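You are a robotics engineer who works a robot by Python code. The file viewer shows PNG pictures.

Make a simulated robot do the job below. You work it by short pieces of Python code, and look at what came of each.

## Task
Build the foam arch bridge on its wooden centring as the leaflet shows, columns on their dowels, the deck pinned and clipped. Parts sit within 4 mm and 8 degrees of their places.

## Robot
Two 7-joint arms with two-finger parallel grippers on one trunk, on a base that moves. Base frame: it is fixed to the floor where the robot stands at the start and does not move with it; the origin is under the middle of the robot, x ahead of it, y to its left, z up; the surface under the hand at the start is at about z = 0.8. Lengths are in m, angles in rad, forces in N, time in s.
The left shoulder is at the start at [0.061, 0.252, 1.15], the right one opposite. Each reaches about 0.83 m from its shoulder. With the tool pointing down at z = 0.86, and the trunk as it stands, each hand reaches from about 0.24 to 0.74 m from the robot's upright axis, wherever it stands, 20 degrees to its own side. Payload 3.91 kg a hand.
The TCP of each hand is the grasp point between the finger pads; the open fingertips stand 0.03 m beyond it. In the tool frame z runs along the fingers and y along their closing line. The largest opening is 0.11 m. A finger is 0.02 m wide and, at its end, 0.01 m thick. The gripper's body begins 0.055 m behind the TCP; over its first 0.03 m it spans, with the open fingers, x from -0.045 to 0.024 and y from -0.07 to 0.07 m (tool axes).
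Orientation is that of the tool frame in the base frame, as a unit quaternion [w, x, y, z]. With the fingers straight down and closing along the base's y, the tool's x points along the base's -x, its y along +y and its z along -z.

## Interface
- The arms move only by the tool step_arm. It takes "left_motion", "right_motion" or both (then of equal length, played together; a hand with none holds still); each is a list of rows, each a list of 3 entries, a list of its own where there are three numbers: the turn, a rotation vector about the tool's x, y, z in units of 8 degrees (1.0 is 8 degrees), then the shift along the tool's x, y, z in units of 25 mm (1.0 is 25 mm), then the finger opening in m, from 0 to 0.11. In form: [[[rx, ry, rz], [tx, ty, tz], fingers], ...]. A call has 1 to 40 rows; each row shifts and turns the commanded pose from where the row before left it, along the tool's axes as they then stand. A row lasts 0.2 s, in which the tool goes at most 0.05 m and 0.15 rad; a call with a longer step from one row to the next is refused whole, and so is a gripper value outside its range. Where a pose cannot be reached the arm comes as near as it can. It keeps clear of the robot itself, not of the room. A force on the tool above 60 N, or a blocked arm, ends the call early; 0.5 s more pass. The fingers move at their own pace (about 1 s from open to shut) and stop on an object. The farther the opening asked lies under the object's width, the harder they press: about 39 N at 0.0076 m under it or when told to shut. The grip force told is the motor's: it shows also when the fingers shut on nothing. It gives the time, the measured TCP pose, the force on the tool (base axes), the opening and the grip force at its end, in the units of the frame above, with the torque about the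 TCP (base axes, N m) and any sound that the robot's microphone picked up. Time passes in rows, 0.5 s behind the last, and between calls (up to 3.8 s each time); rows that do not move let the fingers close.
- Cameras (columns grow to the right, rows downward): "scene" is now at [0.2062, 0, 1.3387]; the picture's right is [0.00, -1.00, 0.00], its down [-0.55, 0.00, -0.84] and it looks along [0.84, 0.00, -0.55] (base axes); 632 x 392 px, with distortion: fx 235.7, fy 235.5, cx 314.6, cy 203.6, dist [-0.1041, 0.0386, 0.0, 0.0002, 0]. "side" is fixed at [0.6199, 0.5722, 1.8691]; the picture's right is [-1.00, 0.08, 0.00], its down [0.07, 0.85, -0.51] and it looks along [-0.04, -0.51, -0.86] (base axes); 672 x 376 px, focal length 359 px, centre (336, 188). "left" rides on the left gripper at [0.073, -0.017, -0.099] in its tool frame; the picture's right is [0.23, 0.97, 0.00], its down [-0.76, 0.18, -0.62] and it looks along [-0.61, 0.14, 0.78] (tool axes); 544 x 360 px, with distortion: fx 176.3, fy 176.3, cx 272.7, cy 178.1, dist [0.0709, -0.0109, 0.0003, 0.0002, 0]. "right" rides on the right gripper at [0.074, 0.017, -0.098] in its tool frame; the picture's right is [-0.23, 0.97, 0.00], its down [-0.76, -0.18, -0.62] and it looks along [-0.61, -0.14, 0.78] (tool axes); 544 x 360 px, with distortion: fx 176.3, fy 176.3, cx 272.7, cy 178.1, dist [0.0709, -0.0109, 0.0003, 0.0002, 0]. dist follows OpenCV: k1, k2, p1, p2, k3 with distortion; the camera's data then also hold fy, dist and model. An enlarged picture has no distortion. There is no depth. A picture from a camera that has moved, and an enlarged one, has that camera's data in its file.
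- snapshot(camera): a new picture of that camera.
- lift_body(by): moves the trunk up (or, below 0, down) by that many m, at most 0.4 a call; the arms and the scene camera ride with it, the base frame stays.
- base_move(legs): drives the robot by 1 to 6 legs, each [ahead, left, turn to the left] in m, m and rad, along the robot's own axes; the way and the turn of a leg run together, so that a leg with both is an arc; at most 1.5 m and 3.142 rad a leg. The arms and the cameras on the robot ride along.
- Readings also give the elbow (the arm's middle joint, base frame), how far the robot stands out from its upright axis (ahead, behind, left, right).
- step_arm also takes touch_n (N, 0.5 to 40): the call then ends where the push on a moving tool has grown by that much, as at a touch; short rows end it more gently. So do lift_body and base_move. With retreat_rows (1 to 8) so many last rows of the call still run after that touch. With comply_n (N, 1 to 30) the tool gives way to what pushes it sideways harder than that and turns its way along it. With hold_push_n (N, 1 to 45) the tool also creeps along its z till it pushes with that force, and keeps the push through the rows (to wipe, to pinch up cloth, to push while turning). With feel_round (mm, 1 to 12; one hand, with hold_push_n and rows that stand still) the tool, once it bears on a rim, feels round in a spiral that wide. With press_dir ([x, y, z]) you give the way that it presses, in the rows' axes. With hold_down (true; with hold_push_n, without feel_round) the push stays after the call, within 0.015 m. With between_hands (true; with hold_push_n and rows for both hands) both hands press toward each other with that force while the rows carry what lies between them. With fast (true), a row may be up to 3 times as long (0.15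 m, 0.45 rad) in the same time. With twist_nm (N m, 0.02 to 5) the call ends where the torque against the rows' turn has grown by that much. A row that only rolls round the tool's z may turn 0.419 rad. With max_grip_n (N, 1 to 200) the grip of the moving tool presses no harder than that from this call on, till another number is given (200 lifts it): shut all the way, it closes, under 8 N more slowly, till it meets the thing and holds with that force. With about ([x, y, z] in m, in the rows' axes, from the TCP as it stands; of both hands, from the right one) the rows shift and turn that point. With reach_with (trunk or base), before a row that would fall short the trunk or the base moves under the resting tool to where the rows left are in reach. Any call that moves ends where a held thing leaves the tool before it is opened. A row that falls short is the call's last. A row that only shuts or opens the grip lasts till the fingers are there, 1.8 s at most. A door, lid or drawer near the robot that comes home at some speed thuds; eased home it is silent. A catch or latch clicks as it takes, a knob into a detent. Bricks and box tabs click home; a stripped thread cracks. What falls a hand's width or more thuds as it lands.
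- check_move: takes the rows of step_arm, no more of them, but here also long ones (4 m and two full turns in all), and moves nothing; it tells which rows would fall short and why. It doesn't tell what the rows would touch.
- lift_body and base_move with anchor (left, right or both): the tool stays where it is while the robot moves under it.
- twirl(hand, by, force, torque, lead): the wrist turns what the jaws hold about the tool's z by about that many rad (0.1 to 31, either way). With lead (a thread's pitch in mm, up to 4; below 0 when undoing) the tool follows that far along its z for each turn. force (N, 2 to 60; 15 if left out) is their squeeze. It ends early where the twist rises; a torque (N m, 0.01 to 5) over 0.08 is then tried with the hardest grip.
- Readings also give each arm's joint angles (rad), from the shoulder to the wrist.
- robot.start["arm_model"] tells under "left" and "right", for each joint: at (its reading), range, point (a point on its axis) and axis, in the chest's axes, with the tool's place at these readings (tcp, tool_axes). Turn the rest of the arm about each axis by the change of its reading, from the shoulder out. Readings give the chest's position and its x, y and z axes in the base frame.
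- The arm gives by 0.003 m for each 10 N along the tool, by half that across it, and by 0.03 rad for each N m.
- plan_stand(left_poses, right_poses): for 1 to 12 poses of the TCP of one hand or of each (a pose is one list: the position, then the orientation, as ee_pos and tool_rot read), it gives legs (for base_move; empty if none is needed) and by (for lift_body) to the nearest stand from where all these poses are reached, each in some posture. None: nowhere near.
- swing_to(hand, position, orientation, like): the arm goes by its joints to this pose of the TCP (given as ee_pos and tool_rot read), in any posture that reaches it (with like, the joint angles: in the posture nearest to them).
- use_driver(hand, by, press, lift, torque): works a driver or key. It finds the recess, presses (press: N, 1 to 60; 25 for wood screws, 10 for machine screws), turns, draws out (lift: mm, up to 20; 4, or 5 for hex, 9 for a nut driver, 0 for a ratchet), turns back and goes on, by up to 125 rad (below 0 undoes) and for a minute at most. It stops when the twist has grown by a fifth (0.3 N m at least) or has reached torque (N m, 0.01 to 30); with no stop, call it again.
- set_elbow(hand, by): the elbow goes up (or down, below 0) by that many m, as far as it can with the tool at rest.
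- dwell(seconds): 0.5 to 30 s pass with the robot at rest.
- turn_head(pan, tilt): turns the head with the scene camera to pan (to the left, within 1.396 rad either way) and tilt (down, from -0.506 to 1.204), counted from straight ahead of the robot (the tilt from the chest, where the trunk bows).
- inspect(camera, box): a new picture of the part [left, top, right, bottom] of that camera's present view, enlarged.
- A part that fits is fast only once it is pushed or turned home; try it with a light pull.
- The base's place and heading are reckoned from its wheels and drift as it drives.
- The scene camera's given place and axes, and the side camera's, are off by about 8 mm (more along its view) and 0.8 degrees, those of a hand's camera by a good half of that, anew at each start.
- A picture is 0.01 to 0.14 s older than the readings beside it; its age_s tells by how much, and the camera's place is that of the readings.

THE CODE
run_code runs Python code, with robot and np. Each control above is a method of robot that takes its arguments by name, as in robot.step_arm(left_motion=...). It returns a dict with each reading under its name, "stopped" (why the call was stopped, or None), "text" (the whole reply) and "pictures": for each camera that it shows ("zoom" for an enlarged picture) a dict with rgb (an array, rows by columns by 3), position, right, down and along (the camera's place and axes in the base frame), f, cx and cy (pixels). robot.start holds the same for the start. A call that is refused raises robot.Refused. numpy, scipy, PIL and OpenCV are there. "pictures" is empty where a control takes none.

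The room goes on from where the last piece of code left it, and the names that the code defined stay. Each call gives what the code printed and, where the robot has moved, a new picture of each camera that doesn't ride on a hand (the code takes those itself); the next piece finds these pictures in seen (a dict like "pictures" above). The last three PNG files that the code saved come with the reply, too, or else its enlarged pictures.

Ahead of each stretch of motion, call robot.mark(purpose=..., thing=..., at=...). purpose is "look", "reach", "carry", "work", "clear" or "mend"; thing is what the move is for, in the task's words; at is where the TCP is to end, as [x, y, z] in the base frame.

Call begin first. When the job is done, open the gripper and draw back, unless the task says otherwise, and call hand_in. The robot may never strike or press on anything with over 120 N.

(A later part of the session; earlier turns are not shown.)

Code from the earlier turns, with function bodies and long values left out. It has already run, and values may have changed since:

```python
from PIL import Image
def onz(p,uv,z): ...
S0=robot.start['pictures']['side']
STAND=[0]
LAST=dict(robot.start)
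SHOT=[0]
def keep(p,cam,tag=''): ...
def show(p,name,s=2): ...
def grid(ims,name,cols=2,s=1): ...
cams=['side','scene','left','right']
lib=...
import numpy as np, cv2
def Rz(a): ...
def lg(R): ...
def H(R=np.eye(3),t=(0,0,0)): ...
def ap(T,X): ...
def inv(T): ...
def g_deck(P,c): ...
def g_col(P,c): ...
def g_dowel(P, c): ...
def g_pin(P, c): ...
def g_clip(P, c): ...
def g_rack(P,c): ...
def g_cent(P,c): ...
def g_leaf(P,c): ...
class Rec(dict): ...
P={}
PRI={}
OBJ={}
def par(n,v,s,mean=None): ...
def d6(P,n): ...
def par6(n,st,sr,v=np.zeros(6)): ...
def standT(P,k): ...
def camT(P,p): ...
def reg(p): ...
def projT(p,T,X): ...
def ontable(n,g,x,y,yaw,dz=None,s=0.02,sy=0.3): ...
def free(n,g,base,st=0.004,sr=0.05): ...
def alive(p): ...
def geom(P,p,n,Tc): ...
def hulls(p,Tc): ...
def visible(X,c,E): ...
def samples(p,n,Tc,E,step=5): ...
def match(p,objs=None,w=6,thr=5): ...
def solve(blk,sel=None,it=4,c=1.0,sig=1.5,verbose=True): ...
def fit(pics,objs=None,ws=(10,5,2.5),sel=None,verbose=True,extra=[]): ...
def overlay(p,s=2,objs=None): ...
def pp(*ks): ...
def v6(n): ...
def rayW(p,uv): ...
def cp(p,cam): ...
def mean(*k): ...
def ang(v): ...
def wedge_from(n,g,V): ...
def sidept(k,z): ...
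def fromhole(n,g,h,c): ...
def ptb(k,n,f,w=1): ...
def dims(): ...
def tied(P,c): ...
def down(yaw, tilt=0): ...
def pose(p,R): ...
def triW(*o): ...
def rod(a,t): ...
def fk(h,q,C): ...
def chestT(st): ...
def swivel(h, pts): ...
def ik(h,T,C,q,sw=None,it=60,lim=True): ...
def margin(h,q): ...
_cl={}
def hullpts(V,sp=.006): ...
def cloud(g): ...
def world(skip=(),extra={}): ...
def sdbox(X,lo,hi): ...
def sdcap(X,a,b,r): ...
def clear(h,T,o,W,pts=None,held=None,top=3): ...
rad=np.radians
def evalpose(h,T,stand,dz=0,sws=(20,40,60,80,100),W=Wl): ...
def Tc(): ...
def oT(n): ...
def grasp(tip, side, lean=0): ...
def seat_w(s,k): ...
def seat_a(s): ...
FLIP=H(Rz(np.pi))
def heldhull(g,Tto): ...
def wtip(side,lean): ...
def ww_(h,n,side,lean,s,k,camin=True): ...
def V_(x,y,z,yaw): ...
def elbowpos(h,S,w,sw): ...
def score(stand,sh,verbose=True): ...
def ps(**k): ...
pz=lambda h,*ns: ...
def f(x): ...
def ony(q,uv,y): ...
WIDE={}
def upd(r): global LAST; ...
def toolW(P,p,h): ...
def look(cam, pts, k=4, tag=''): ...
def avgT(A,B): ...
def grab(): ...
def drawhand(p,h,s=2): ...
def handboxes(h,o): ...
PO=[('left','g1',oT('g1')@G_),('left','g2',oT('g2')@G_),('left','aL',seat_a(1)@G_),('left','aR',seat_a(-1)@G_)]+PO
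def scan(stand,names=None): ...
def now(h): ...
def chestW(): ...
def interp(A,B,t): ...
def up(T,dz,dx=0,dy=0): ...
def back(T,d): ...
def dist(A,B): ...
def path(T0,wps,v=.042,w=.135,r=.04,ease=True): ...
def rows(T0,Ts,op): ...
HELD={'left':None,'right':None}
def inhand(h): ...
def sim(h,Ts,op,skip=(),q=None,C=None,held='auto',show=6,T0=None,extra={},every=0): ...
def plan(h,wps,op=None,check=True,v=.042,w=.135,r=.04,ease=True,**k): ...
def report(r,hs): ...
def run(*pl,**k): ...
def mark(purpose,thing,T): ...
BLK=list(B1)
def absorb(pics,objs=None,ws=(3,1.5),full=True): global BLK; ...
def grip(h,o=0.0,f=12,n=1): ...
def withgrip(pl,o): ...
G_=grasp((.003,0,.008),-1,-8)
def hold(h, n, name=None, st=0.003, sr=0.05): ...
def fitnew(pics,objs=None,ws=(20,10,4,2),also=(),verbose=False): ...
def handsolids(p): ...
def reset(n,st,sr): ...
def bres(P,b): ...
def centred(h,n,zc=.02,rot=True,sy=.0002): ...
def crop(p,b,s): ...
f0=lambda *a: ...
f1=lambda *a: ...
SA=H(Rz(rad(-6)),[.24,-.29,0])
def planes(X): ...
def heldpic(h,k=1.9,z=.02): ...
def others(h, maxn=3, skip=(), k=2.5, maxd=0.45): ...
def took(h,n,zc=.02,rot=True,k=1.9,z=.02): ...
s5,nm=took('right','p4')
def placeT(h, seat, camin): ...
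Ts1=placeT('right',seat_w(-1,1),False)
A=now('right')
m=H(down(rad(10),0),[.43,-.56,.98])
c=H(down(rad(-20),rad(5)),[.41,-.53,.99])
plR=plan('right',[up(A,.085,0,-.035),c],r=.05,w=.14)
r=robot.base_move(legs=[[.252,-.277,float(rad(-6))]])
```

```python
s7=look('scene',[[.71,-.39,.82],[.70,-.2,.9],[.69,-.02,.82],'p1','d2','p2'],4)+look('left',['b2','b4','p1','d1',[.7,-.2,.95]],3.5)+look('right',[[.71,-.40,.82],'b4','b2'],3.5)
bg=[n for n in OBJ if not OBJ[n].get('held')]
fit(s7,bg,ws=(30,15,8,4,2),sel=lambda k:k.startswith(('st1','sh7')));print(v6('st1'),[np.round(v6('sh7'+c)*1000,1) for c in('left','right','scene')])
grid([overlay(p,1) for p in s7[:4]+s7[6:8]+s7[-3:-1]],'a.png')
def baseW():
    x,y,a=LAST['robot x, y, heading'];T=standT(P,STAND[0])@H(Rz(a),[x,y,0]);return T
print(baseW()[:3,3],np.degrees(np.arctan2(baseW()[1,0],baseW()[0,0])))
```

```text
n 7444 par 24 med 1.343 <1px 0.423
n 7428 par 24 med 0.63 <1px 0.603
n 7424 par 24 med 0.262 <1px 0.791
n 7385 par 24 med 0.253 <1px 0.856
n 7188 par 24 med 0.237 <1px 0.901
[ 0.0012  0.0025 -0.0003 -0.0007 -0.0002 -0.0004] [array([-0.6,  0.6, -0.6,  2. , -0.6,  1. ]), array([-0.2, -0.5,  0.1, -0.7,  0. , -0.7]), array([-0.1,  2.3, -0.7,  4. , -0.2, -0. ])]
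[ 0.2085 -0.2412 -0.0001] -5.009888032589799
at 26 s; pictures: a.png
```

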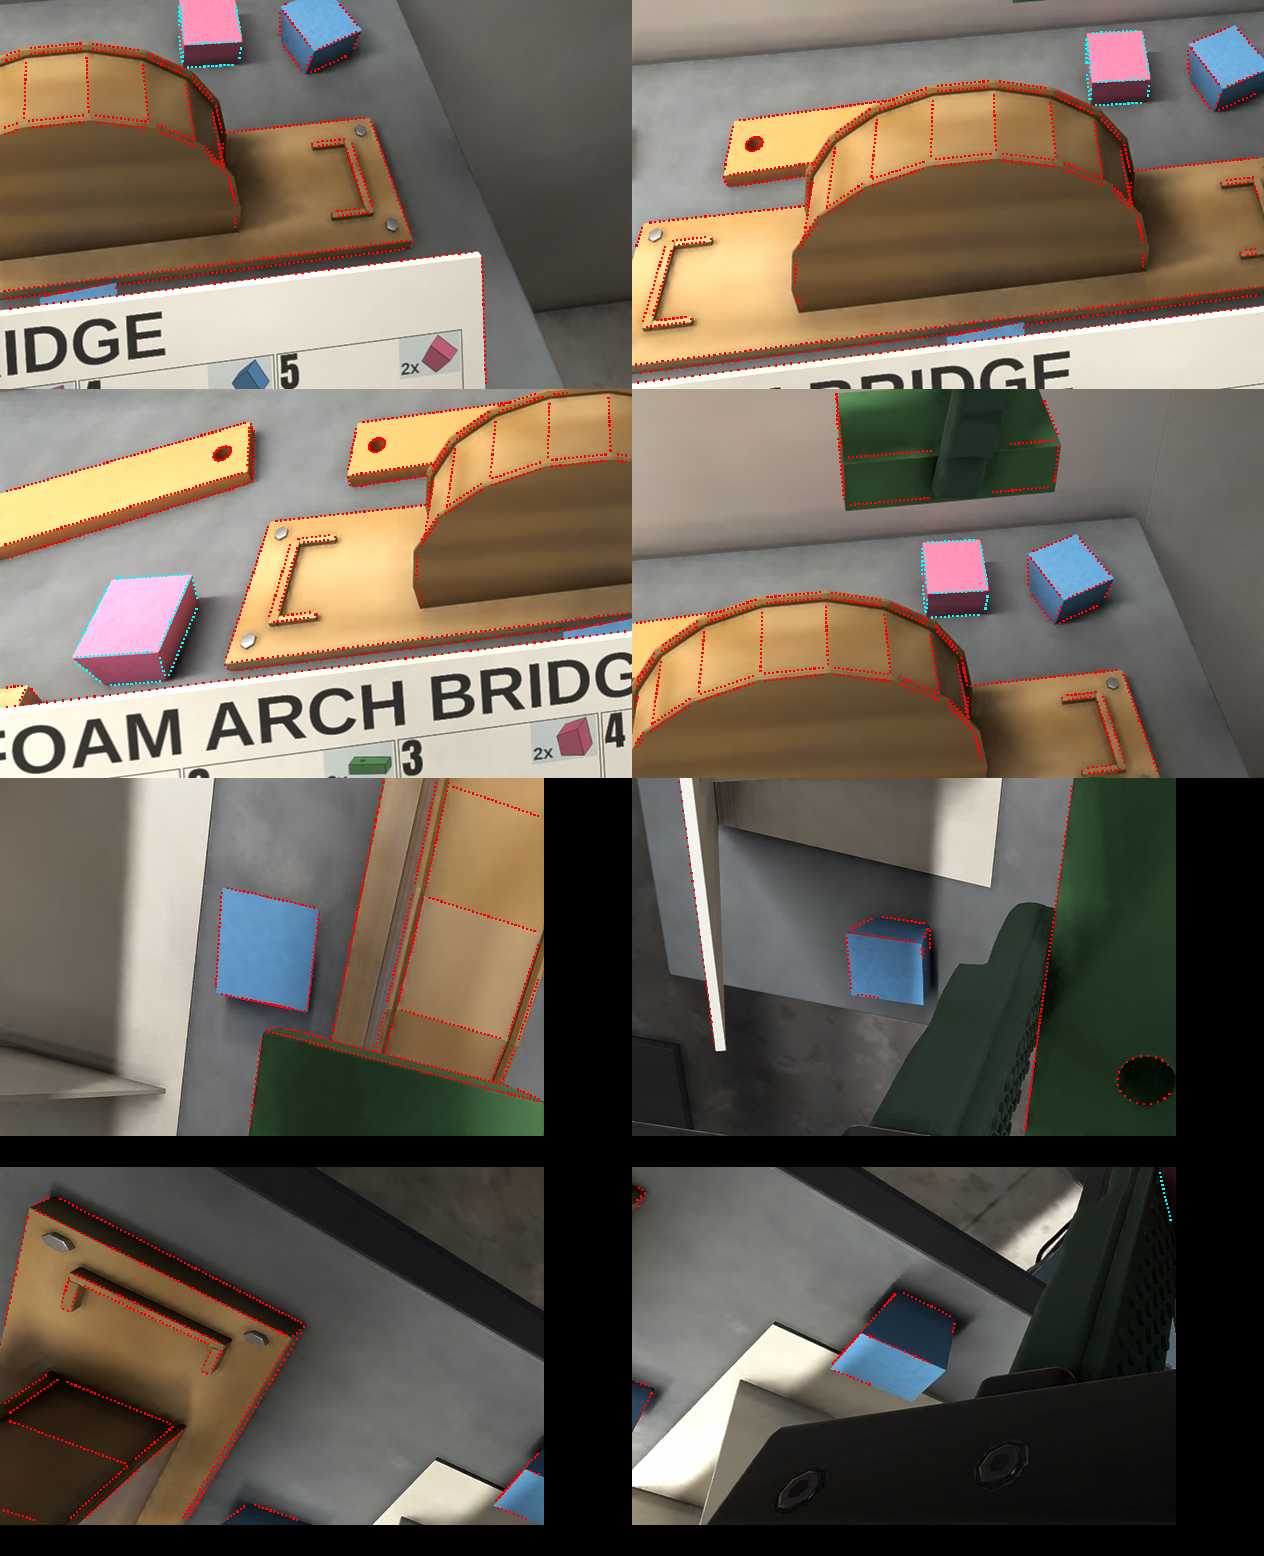

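```python
src=lib[lib.index('def g_cent'):lib.index('def g_leaf')].replace("pl=prof(P['Rl']);","pl=prof(P['Rl']);pl[0]=(P['Rb'],t);pl[-1]=(-P['Rb'],t);")
exec(src);OBJ['cent']['g']=g_cent;par('Rb',.1145,.002);P['Rl']=.119
def rematch(w=1.5):
    global BLK
    pics=list({b['p']['id']:b['p'] for b in BLK if 'f' not in b}.values());ex=[b for b in BLK if 'f' in b]
    BLK=fit(pics,ws=(w,),extra=ex)+ex
absorb(s7,ws=(2.5,));rematch(2);rematch();dims();pp('Rb');print(v6('st1'));_cl.clear()
for c in cams:print(c,v6(c))
def odo(T): return inv(standT(P,STAND[0]))@T
TaR=seat_a(-1)@inv(inhand('left'))
pz_=lambda *Ts:[pose(odo(T)[:3,3],odo(T)[:3,:3]) for T in Ts]
print(ps(left_poses=pz_(TaR)))
def mkPO():
    global PO
    PO=[('left','g1',oT('g1')@G_),('left','aL',seat_a(1)@G_),('left','aR',seat_a(-1)@G_)]
    PO+=ww_('left','p2',1,25,1,1)+ww_('left','b2',1,0,1,2)+ww_('left','p3',1,0,1,3)+ww_('left','b3',-1,0,1,4)
    PO+=[('right','s-1_1',Ts1)]+ww_('right','b4',1,20,-1,2)+ww_('right','p1',-1,-20,-1,3)+ww_('right','b1',-1,-20,-1,4)
    PO+=[('left','key',oT('key')@grasp((0,0,.02),1)),('left','sK',seat_w(1,5)@grasp((0,0,.02),1))]
    eL=ap(Tc(),[.185,0,0]);eR=ap(Tc(),[-.185,0,0]);xy=lambda n:oT(n)[:2,3]
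    PO+=[('left','w1',V_(*xy('w1'),.87,183)),('left','w2',V_(*xy('w2'),.87,183)),('left','wL',V_(*eL[:2],.885,110)),('left','wR',V_(*eR[:2],.885,-120)),('left','nR',V_(*eR[:2],1.11,180)),
     ('left','c1',V_(*xy('c1'),.95,180)),('left','c2',V_(*xy('c2'),.95,180)),('left','d2',oT('d2')@grasp((0,0,.003),1)),('left','d1',oT('d1')@grasp((0,0,.003),1))]
mkPO();W=world();Wl={k:W[k] for k in('leaf','cent')}
for yaw in(-16,-20):
    print(yaw);scan((.2085,-.2412,rad(yaw)),['g1','aL','aR','w1','w2','wR','nR','d1','d2','p1','b1'])
for yaw in(4,10):
    print(yaw);scan((.2085,-.2412,rad(yaw)),['p2','b2','p3','b3','b4','p1','b1','key','sK','s-1_1','s+1_1'])
```

```text
n 42883 par 256 med 0.156 <1px 0.96
n 43926 par 256 med 0.155 <1px 0.962
n 43739 par 256 med 0.151 <1px 0.971
zt=0.8030(0.0003)  wb=0.0395(0.0001)  wt=0.0534(0.0000)  wh=0.0392(0.0001)  ww=0.0497(0.0000)  kb=0.0375(0.0002)  kt=0.0577(0.0001)  kh=0.0511(0.0001)
al=0.0995(0.0001)  aw=0.0499(0.0000)  ah=0.0294(0.0000)  ax=0.0199(0.0000)  ar=0.0064(0.0000)
dl=0.2040(0.0001)  dw=0.0500(0.0001)  dh=0.0154(0.0001)  dx1=0.0825(0.0001)  dx2=-0.0826(0.0001)  dr1=0.0065(0.0000)  dr2=0.0065(0.0001)
ch=0.1646(0.0001)  cr=0.0220(0.0000)  chr=0.0062(0.0000)  wr=0.0060(0.0001)  wr2=0.0058(0.0001)  wtop=0.0568(0.0002)  pr=0.0109(0.0001)  pr2=0.0109(0.0000)  pc=0.0004(0.0025)  ph=0.0156(0.0049)  psr=0.0061(0.0001)  ptop=0.0588(0.0025)
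ll=0.0594(0.0001)  lw=0.0231(0.0001)  lh=0.0133(0.0001)  rl=0.3001(0.0001)  rw=0.0500(0.0000)  rh=0.0255(0.0001)
Pl=0.4897(0.0002)  Pw=0.0996(0.0001)  Pt=0.0112(0.0001)  Z0=0.0309(0.0001)  R=0.1149(0.0001)  Rl=0.1181(0.0001)  Cw=0.0503(0.0001)  Cw2=0.0581(0.0001)
Ux0=0.1905(0.0002)  Ux1=0.2162(0.0001)  Ux2=0.2218(0.0001)  Uy1=0.0260(0.0001)  Uy2=0.0297(0.0001)  Uh=0.0059(0.0001)  Fw=0.4205(0.0002)  Fd=0.1513(0.0001)  Fh=0.2661(0.0001)
Rb=0.1161(0.0005)
[ 0.0011  0.0028 -0.0001 -0.0004  0.0001 -0.0004]
side [-0.0026 -0.0038 -0.0005 -0.0009  0.0008  0.0105]
scene [-0.0023 -0.0044  0.0087  0.0101 -0.0008 -0.0199]
left [ 0.0027  0.0011 -0.0004  0.0095 -0.0028 -0.0009]
right [-0.0074  0.0081  0.005  -0.0068 -0.0069 -0.0109]
([[-0.075, -0.075, 0.0], [0.0, 0.0, -0.524]], -0.1)
-16
left  g1      99 ok  | 99 ok  | 99 ok  | 99 J1  | 99 J1  | 99 J1   [-1.3  1.1  0.9  2.   1.4 -1.   1. ]
left  aL      34 ok  | 48 ok  | 64 ok  | 75 ok  | 84 J3  | 92 J3   [ 1.8  1.  -2.2  1.8  1.5 -0.8  2.7]
left  aR     -27 ok  |  4 ok  | 33 ok  | 52 ok  | 67 ok  | 65 J3   [ 1.7 -0.1 -2.1  0.9  1.8 -1.2 -0.3]
right p1        x    |   x    |   x    |   x    |   x    |   x     [ 1.7 -0.1 -2.1  0.9  1.8 -1.2 -0.3]
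right b1        x    |   x    |   x    |   x    |   x    |   x     [ 1.7 -0.1 -2.1  0.9  1.8 -1.2 -0.3]
left  w1      99 ok  | 99 ok  | 99 ok  | 99 J1  | 99 J1  | 99 J1   [-1.3  1.3  1.   1.5  1.6 -1.   0. ]
left  w2      99 ok  | 99 ok  | 99 ok  | 99 J1  | 99 J1  | 99 J1   [-1.2  1.3  0.9  1.3  1.7 -1.  -0.2]
left  wR     -17 ok  | 21 ok  | 56 ok  | 80 ok  | 89 ok  | 88 J3   [ 1.7 -0.  -2.1  1.   1.8 -1.1  2.3]
left  nR      73 J6  | 99 ok  | 99 ok  | 99 ok  | 99 ok  | 99 ok   [ 2.1  0.1 -1.9  1.2  2.  -1.4  1.3]
left  d2      68 ok  | 68 ok  | 68 ok  | 68 ok  | 68 ok  | 68 J3   [ 1.6  1.2 -1.9  1.3  1.7 -1.  -0.9]
left  d1     -19 ok  | 16 ok  | 48 ok  | 48 ok  | 48 ok  | 48 J3   [ 1.7  0.6 -2.1  1.2  1.7 -1.  -0.6]
-20
left  g1      99 ok  | 99 ok  | 99 ok  | 99 J1  | 99 J1  | 99 J1   [-1.3  1.   0.9  2.   1.4 -1.   1. ]
left  aL      35 ok  | 50 ok  | 67 ok  | 78 ok  | 87 J3  | 95 J3   [ 1.8  1.2 -2.2  1.9  1.4 -0.8  2.7]
left  aR     -24 ok  | 11 ok  | 44 ok  | 65 ok  | 79 ok  | 76 J3   [ 1.7  0.  -2.1  1.   1.8 -1.2 -0.2]
right p1        x    |   x    |   x    |   x    |   x    |   x     [ 1.7  0.  -2.1  1.   1.8 -1.2 -0.2]
right b1        x    |   x    |   x    |   x    |   x    |   x     [ 1.7  0.  -2.1  1.   1.8 -1.2 -0.2]
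left  w1      99 ok  | 99 ok  | 99 ok  | 99 J1  | 99 J1  | 99 J1   [-1.3  1.2  1.   1.5  1.6 -1.  -0. ]
left  w2      99 ok  | 99 ok  | 99 ok  | 99 J1  | 99 J1  | 99 J1   [-1.3  1.2  0.9  1.3  1.7 -1.  -0.2]
left  wR     -14 ok  | 25 ok  | 62 ok  | 86 ok  | 97 ok  | 96 J3   [ 1.8  0.1 -2.1  1.1  1.8 -1.1  2.4]
left  nR      70 J6  | 99 ok  | 99 ok  | 99 ok  | 99 ok  | 99 ok   [ 2.1  0.2 -1.9  1.3  2.  -1.4  1.4]
left  d2      68 ok  | 68 ok  | 68 ok  | 68 ok  | 68 ok  | 68 J3   [ 1.5  1.3 -1.8  1.3  1.6 -1.  -0.9]
left  d1     -17 ok  | 19 ok  | 48 ok  | 48 ok  | 48 ok  | 48 J3   [ 1.7  0.7 -2.1  1.3  1.6 -1.  -0.5]
4
left  p2      99 ok  | 99 ok  | 99 ok  | 99 ok  | 99 ok  | 99 J3   [ 1.7  0.9 -2.1  1.4  2.1 -0.8 -1.5]
left  s+1_1   71 ok  | 79 ok  | 82 ok  | 82 J5  | 81 J5  | 78 J5   [ 1.6  0.7 -2.1  1.3  2.9 -0.7  1.3]
left  b2     -55 ok  |-30 ok  | -5 ok  |  5 ok  | 10 ok  | 13 J3   [ 1.8  0.1 -2.2  1.5  1.5 -1.   1.6]
left  p3      19 ok  | 19 ok  | 19 ok  | 19 ok  | 19 J3  | 19 J3   [ 1.8  1.  -2.3  2.1  1.2 -1.   1.4]
left  b3      56 J7  | 56 ok  | 56 ok  | 56 ok  | 56 J3  | 56 J3   [ 1.7  1.3 -2.3  2.4  0.9 -1.  -2.4]
right s-1_1   99 ok  | 99 ok  | 99 ok  | 99 ok  | 99 ok  | 99 J3   [ 1.6  0.7 -2.1  1.4 -0.2  0.7  1.3]
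right b4      35 ok  | 35 ok  | 35 ok  | 35 ok  | 35 J3  | 34 J3   [ 1.8  0.8 -2.2  2.  -1.5  1.1  1.1]
right p1      35 ok  | 52 ok  | 53 ok  | 53 ok  | 53 ok  | 53 J3   [ 1.7  0.2 -2.1  1.  -1.7  0.8  1. ]
right b1      95 ok  | 95 ok  | 95 ok  | 95 ok  | 95 ok  | 95 J3   [ 1.7  0.5 -2.1  1.1 -1.6  0.7  0.4]
left  key     99 ok  | 99 ok  | 99 ok  | 99 J1  | 99 J1  | 99 J1   [-1.4  1.2  0.9  2.1  1.2 -1.  -1.2]
left  sK     -13 ok  | 48 ok  | 99 ok  | 99 ok  | 99 ok  | 99 ok   [ 2.   0.1 -2.   1.4  1.9 -1.2 -0.4]
10
left  p2      99 ok  | 99 ok  | 99 ok  | 99 ok  | 99 ok  | 99 J3   [ 1.7  0.7 -2.1  1.3  2.2 -0.9 -1.5]
left  s+1_1   63 ok  | 70 ok  | 72 ok  | 72 J5  | 70 J5  | 67 J5   [ 1.6  0.5 -2.1  1.2  2.9 -0.8  1.3]
left  b2     -52 ok  |-39 ok  |-16 ok  | -5 ok  |  1 ok  |  4 J3   [ 1.7 -0.1 -2.2  1.4  1.6 -1.   1.4]
left  p3      19 ok  | 19 ok  | 19 ok  | 19 ok  | 19 J3  | 19 J3   [ 1.8  0.9 -2.2  2.   1.2 -1.   1.3]
left  b3      56 J7  | 56 ok  | 56 ok  | 56 ok  | 56 J3  | 56 J3   [ 1.8  1.2 -2.3  2.3  1.  -1.  -2.5]
right s-1_1   99 ok  | 99 ok  | 99 ok  | 99 ok  | 99 ok  | 99 J3   [ 1.6  0.9 -2.1  1.5 -0.3  0.6  1.3]
right b4      35 ok  | 35 ok  | 35 ok  | 35 ok  | 35 J3  | 35 J3   [ 1.8  0.9 -2.3  2.1 -1.6  1.1  1.1]
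right p1      53 ok  | 53 ok  | 53 ok  | 53 ok  | 53 ok  | 53 J3   [ 1.7  0.4 -2.1  1.1 -1.8  0.8  1.2]
right b1      95 ok  | 95 ok  | 95 ok  | 95 ok  | 95 ok  | 95 J3   [ 1.7  0.7 -2.1  1.3 -1.7  0.7  0.6]
left  key     99 ok  | 99 ok  | 99 ok  | 99 J1  | 99 J1  | 99 J1   [-1.4  1.4  1.   2.1  1.2 -1.  -1.1]
left  sK      -8 ok  | 44 ok  | 98 ok  | 99 ok  | 99 ok  | 99 ok   [ 2.  -0.  -2.   1.2  1.9 -1.3 -0.5]
at 26 s; pictures: scene, side
```

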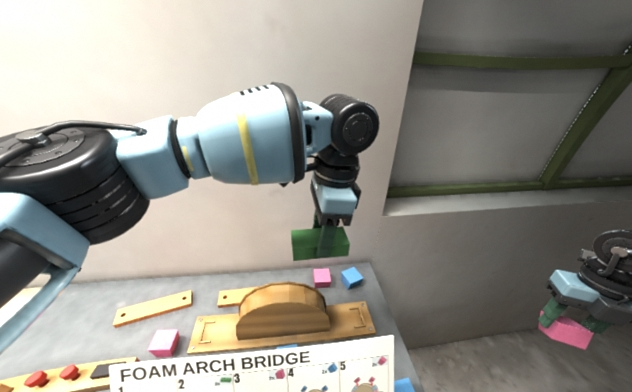

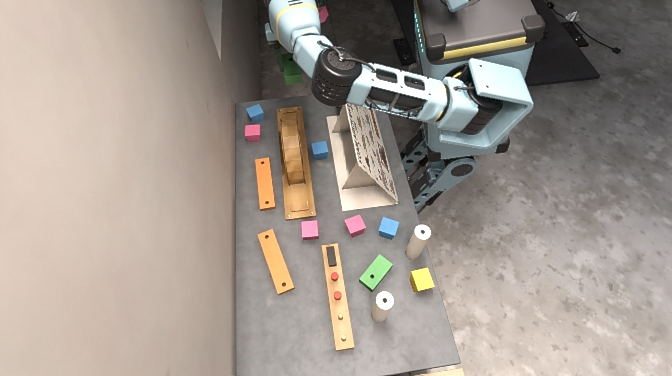

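```python
B=baseW();D=B@H(Rz(rad(-16)),[-.004,.003,0])@inv(B)
T0=D@now('left');hov=up(TaR,.035)
Ts,_=path(T0,[up(TaR,.22,-.005,0),hov,TaR],r=.06);sim('left',Ts,.05,C=D@chestW(),T0=T0,every=3,show=8)
q=np.array(LAST['left_joint angles']);q,e=ik('left',T0,D@chestW(),q,rad(65));print(q,fk('left',q,D@chestW())[1][3],fk('left',LAST['left_joint angles'],D@chestW())[1][3])
sim('left',Ts,.05,C=D@chestW(),T0=T0,q=q,show=8)
print(onz(rayW(keep(S0,'side'),None),[(428,96),(470,45)],0))
```

```text
0 [ 2.03  0.07 -1.61  1.26  1.78 -1.76 -0.18] 81
3 [ 1.87  0.17 -1.71  1.23  1.68 -1.62 -0.12] 81
6 [ 1.69  0.13 -1.8   1.12  1.57 -1.44 -0.15] 80
9 [ 1.55  0.06 -1.85  0.95  1.51 -1.33 -0.21] 81
left 10 rows; ik err 0.0000, limit margin 0.23 (J6 row 0), max dq 0.07, swivel [81, 81, 81, 81, 81, 81, 80, 80, 80, 81] 81 q [ 1.55  0.06 -1.85  0.95  1.51 -1.33 -0.21]
    held/cent 0@7, tip/cent 6@9, held/table 11@9, tip/table 17@9, cam/cent 22@9, upper/leaf 41@9, elbow/leaf 45@9, body/cent 48@9
[ 2.2092  0.0274 -1.829   1.257   2.0132 -1.6216 -0.2606] [ 0.5933 -0.1391  1.3675] [ 0.6099 -0.1378  1.3244]
left 10 rows; ik err 0.0000, limit margin 0.40 (J6 row 0), max dq 0.08, swivel [65, 65, 65, 64, 64, 64, 64, 64, 64, 64] 64 q [ 1.67  0.01 -2.11  0.95  1.77 -1.2  -0.22]
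    held/cent 0@7, tip/cent 6@9, held/table 11@9, tip/table 17@9, cam/cent 22@9, body/cent 48@9, fin/b1 61@9, upper/leaf 64@9
[[-0.2028 -1.2457  0.    ]
 [-0.6598 -1.7618  0.    ]]
at 26 s; pictures: none, as the robot has not moved
```

```python
def newstand(r):
    k=STAND[0];STAND[0]=k+1;v=v6('st%d'%k);par6('st%d'%(k+1),(.01,.01,.001),(.001,.001,.02),v)
    for i in range(6): PRI['st%d.%d'%(k+1,i)]=(v[i],PRI['st%d.%d'%(k+1,i)][1])
    upd(r);print(r['stopped'],r['robot x, y, heading'],r['t'])
def bgs(): return [n for n in OBJ if not OBJ[n].get('held') and OBJ[n]['t1']>1e8]
def locate(s):
    k='st%d'%STAND[0];sh='sh%d'%SHOT[0]
    fit(s,bgs(),ws=(30,15,8,4,2),sel=lambda x:x.startswith((k+'.',sh+'l',sh+'r',sh+'s')),verbose=False)
    print(v6(k),[np.round(v6(sh+c)*1000,1) for c in('left','right','scene')]);absorb(s,ws=(1.5,))
    print('base',baseW()[:2,3],np.degrees(np.arctan2(baseW()[1,0],baseW()[0,0])))
mark('carry','green abutment block',TaR)
r=robot.base_move(legs=[[-.004,.003,float(rad(-16))]]);newstand(r)
s8=look('scene',[[.71,-.39,.82],[.70,-.2,.9],[.69,-.02,.82],'p1','d2'],4)+others('left',4,k=3.5)+others('right',2,k=3.5)
locate(s8);grid([overlay(p,1) for p in s8[:2]+s8[5:]],'a.png')
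```

```text
None [0.2012, -0.2424, -0.363] 28.1
[ 0.0029  0.0042 -0.      0.0002  0.0001 -0.0071] [array([ 0.3,  0.5, -0.8,  1.4, -0.3,  0.7]), array([ 0.1,  0.3,  0.5,  0.2, -1. , -0.2]), array([-0. ,  1.5, -0.7,  2.3, -0.6, -0.1])]
n 48875 par 280 med 0.152 <1px 0.966
base [ 0.2024 -0.2398] -21.213762518739287
at 28 s; pictures: scene, side, a.png
```

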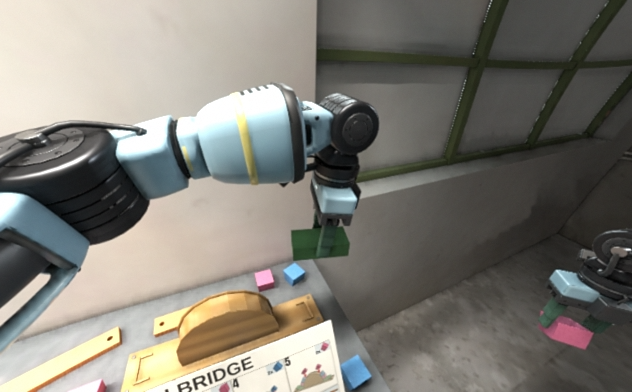

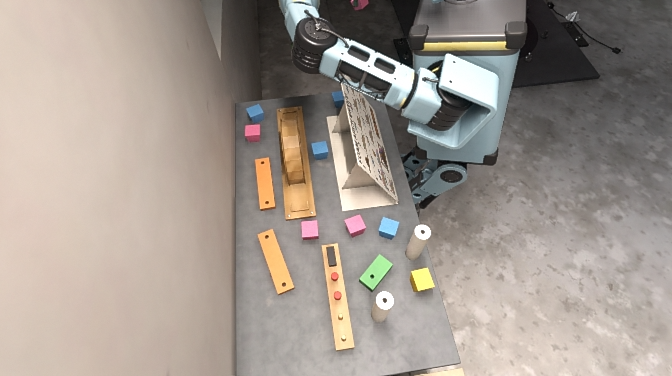

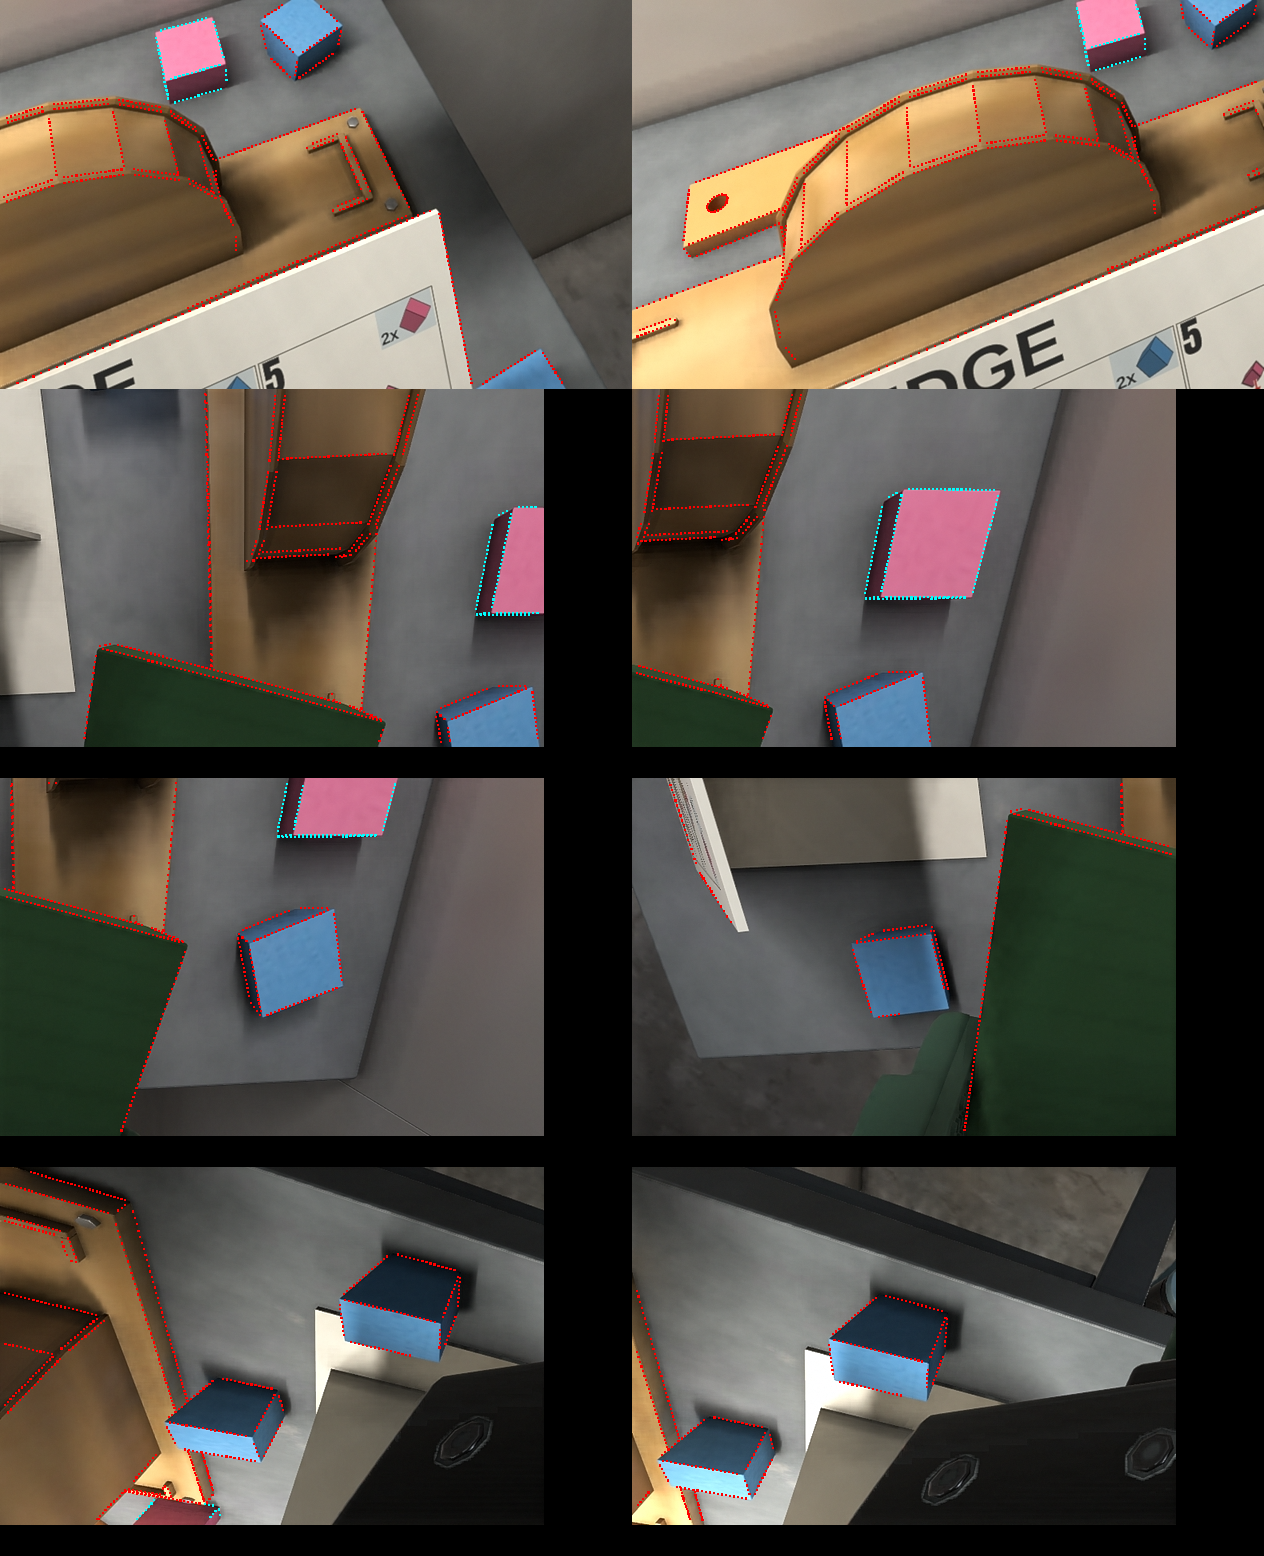

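```python
def cs(T,dx=0,dy=0,dz=0): return H(t=Tc()[:3,:3]@[dx,dy,dz])@T
TaR=seat_a(-1)@inv(inhand('left'))
pl=plan('left',[cs(TaR,-.014,0,.2),cs(TaR,-.008,0,.014)],r=.08,v=.036,show=8)
```

```text
left 11 rows; ik err 0.0000, limit margin 0.23 (J6 row 0), max dq 0.06, swivel [81, 81, 81, 81, 81, 81, 81, 80, 80, 80, 80] 80 q [ 1.58  0.06 -1.84  0.97  1.53 -1.35 -0.2 ]
    held/cent 6@9, tip/cent 15@10, held/table 25@10, tip/table 31@10, cam/cent 38@10, upper/leaf 47@10, elbow/leaf 53@10, body/cent 62@10
    every row is in reach
at 28 s; pictures: scene, side
```

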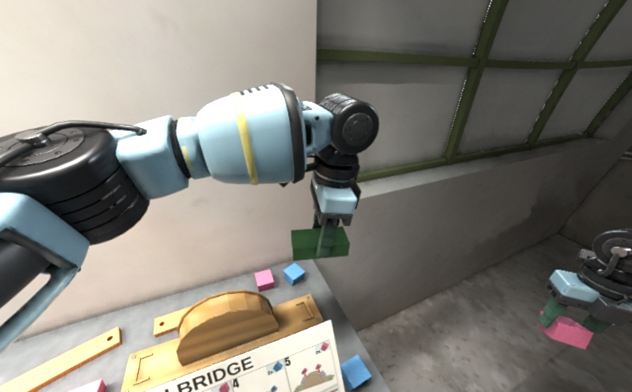

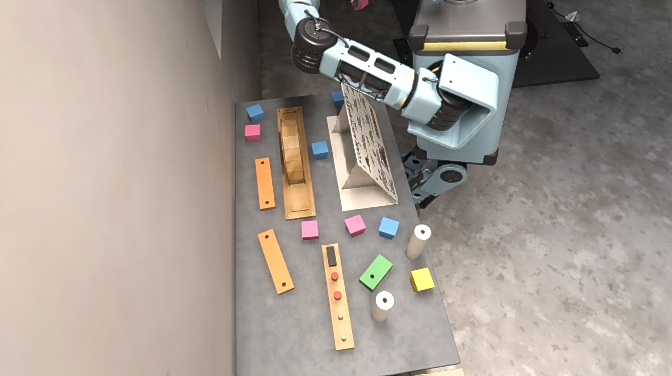

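```python
def off(h,seat):
    T=OBJ[HELD[h]]['T'](P,WIDE[SHOT[0]][h]);c=[inv(seat)@T@F for F in(np.eye(4),FLIP)];d=max(c,key=lambda d:np.trace(d[:3,:3]))
    print('part vs seat: mm',np.round(d[:3,3]*1000,2),'deg',np.round(np.degrees(lg(d[:3,:3])),2));return d
def seatpics(h,seat,k=(1.7,3),ext=True,zc=.02):
    X=ap(seat,[0,0,zc]);s=[heldpic(h,k[0])]+others(h,2,k=2.2)
    if ext: s+=look('side',[X],6)+look('scene',[X],6)+look('right' if h=='left' else 'left',[X],5)
    return s
r=run(pl)
s9=seatpics('left',seat_a(-1))+look('left',[ap(Tc(),[-.115,0,.04])],3)
fitnew(s9,ws=(12,6,3,1.5));off('left',seat_a(-1));print(v6('sh9left')*1000)
grid([overlay(p,1.2) for p in s9],'a.png')
```

```text
left t 30.6 at [ 0.7138 -0.3832  0.864 ] F [0.8, -0.4, -0.3] M [0.0, -0.04, 0.04] open 0.0491 grip 14.0 q [ 1.57  0.06 -1.83  0.96  1.52 -1.36 -0.2 ] sw 82
["left joints allow a turn about the tool's z of: [2.793, -3.142]", 'stops so far: 1']
   off aim (tool mm, deg) [-0.1 -2.1  1.5] [-0.01  0.16 -0.12]
fit 2295 med 0.23 {'leaf': (62, 0.07), 'b1': (182, 0.26), 'b2': (30, 0.15), 'g2h': (603, 0.21), 'b4': (34, 0.69), 'cent': (1037, 0.21), 'p1': (347, 0.36)}
part vs seat: mm [ 7.82 -2.34 11.67] deg [0.25 0.03 0.09]
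[-0.0664 -0.349   0.8601 -3.9796 -2.2923 -0.0601]
at 31 s; pictures: scene, side, a.png
```

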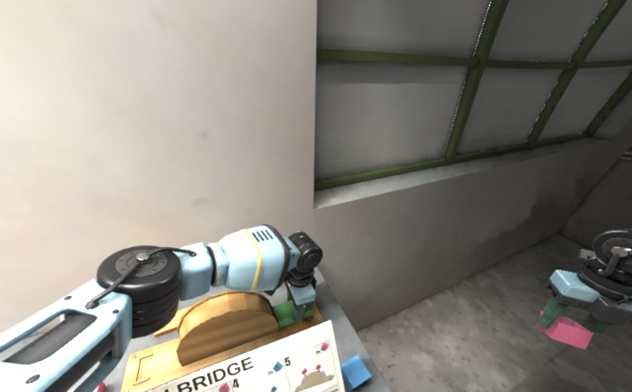

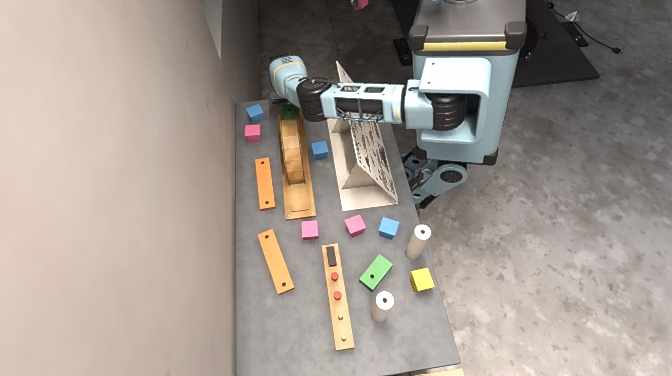

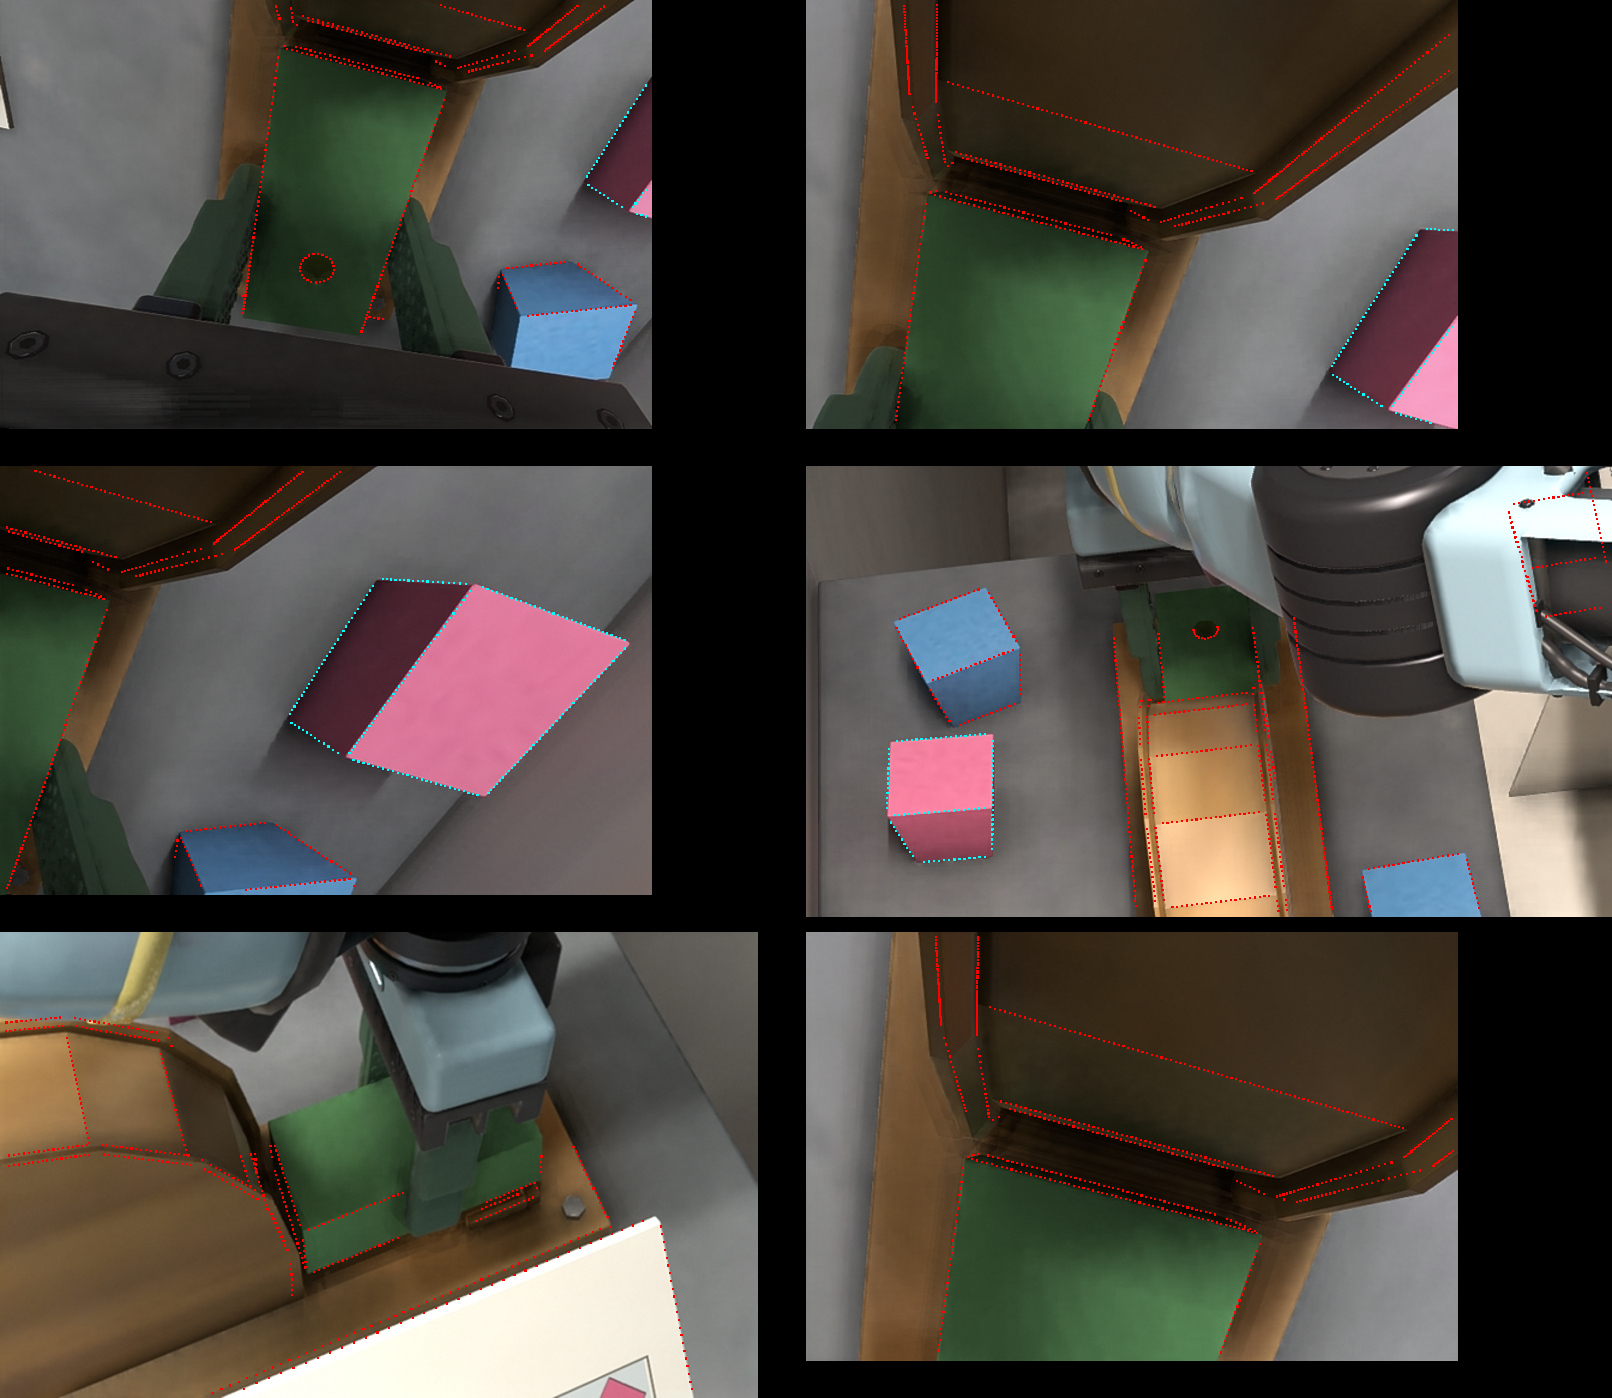

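```python
def bright(p,s=2,g=.5):
    a=(np.clip(p['rgb']/255.,0,1)**g*255).astype(np.uint8);im=Image.fromarray(a);return im.resize((int(im.width*s),int(im.height*s)),Image.BICUBIC)
bright(s9[1],2.4).save('a.png');bright(s9[4],2).save('b.png');bright(s8[-2],2.4).save('c.png')
```

```text
at 31 s; pictures: a.png, b.png, c.png
```

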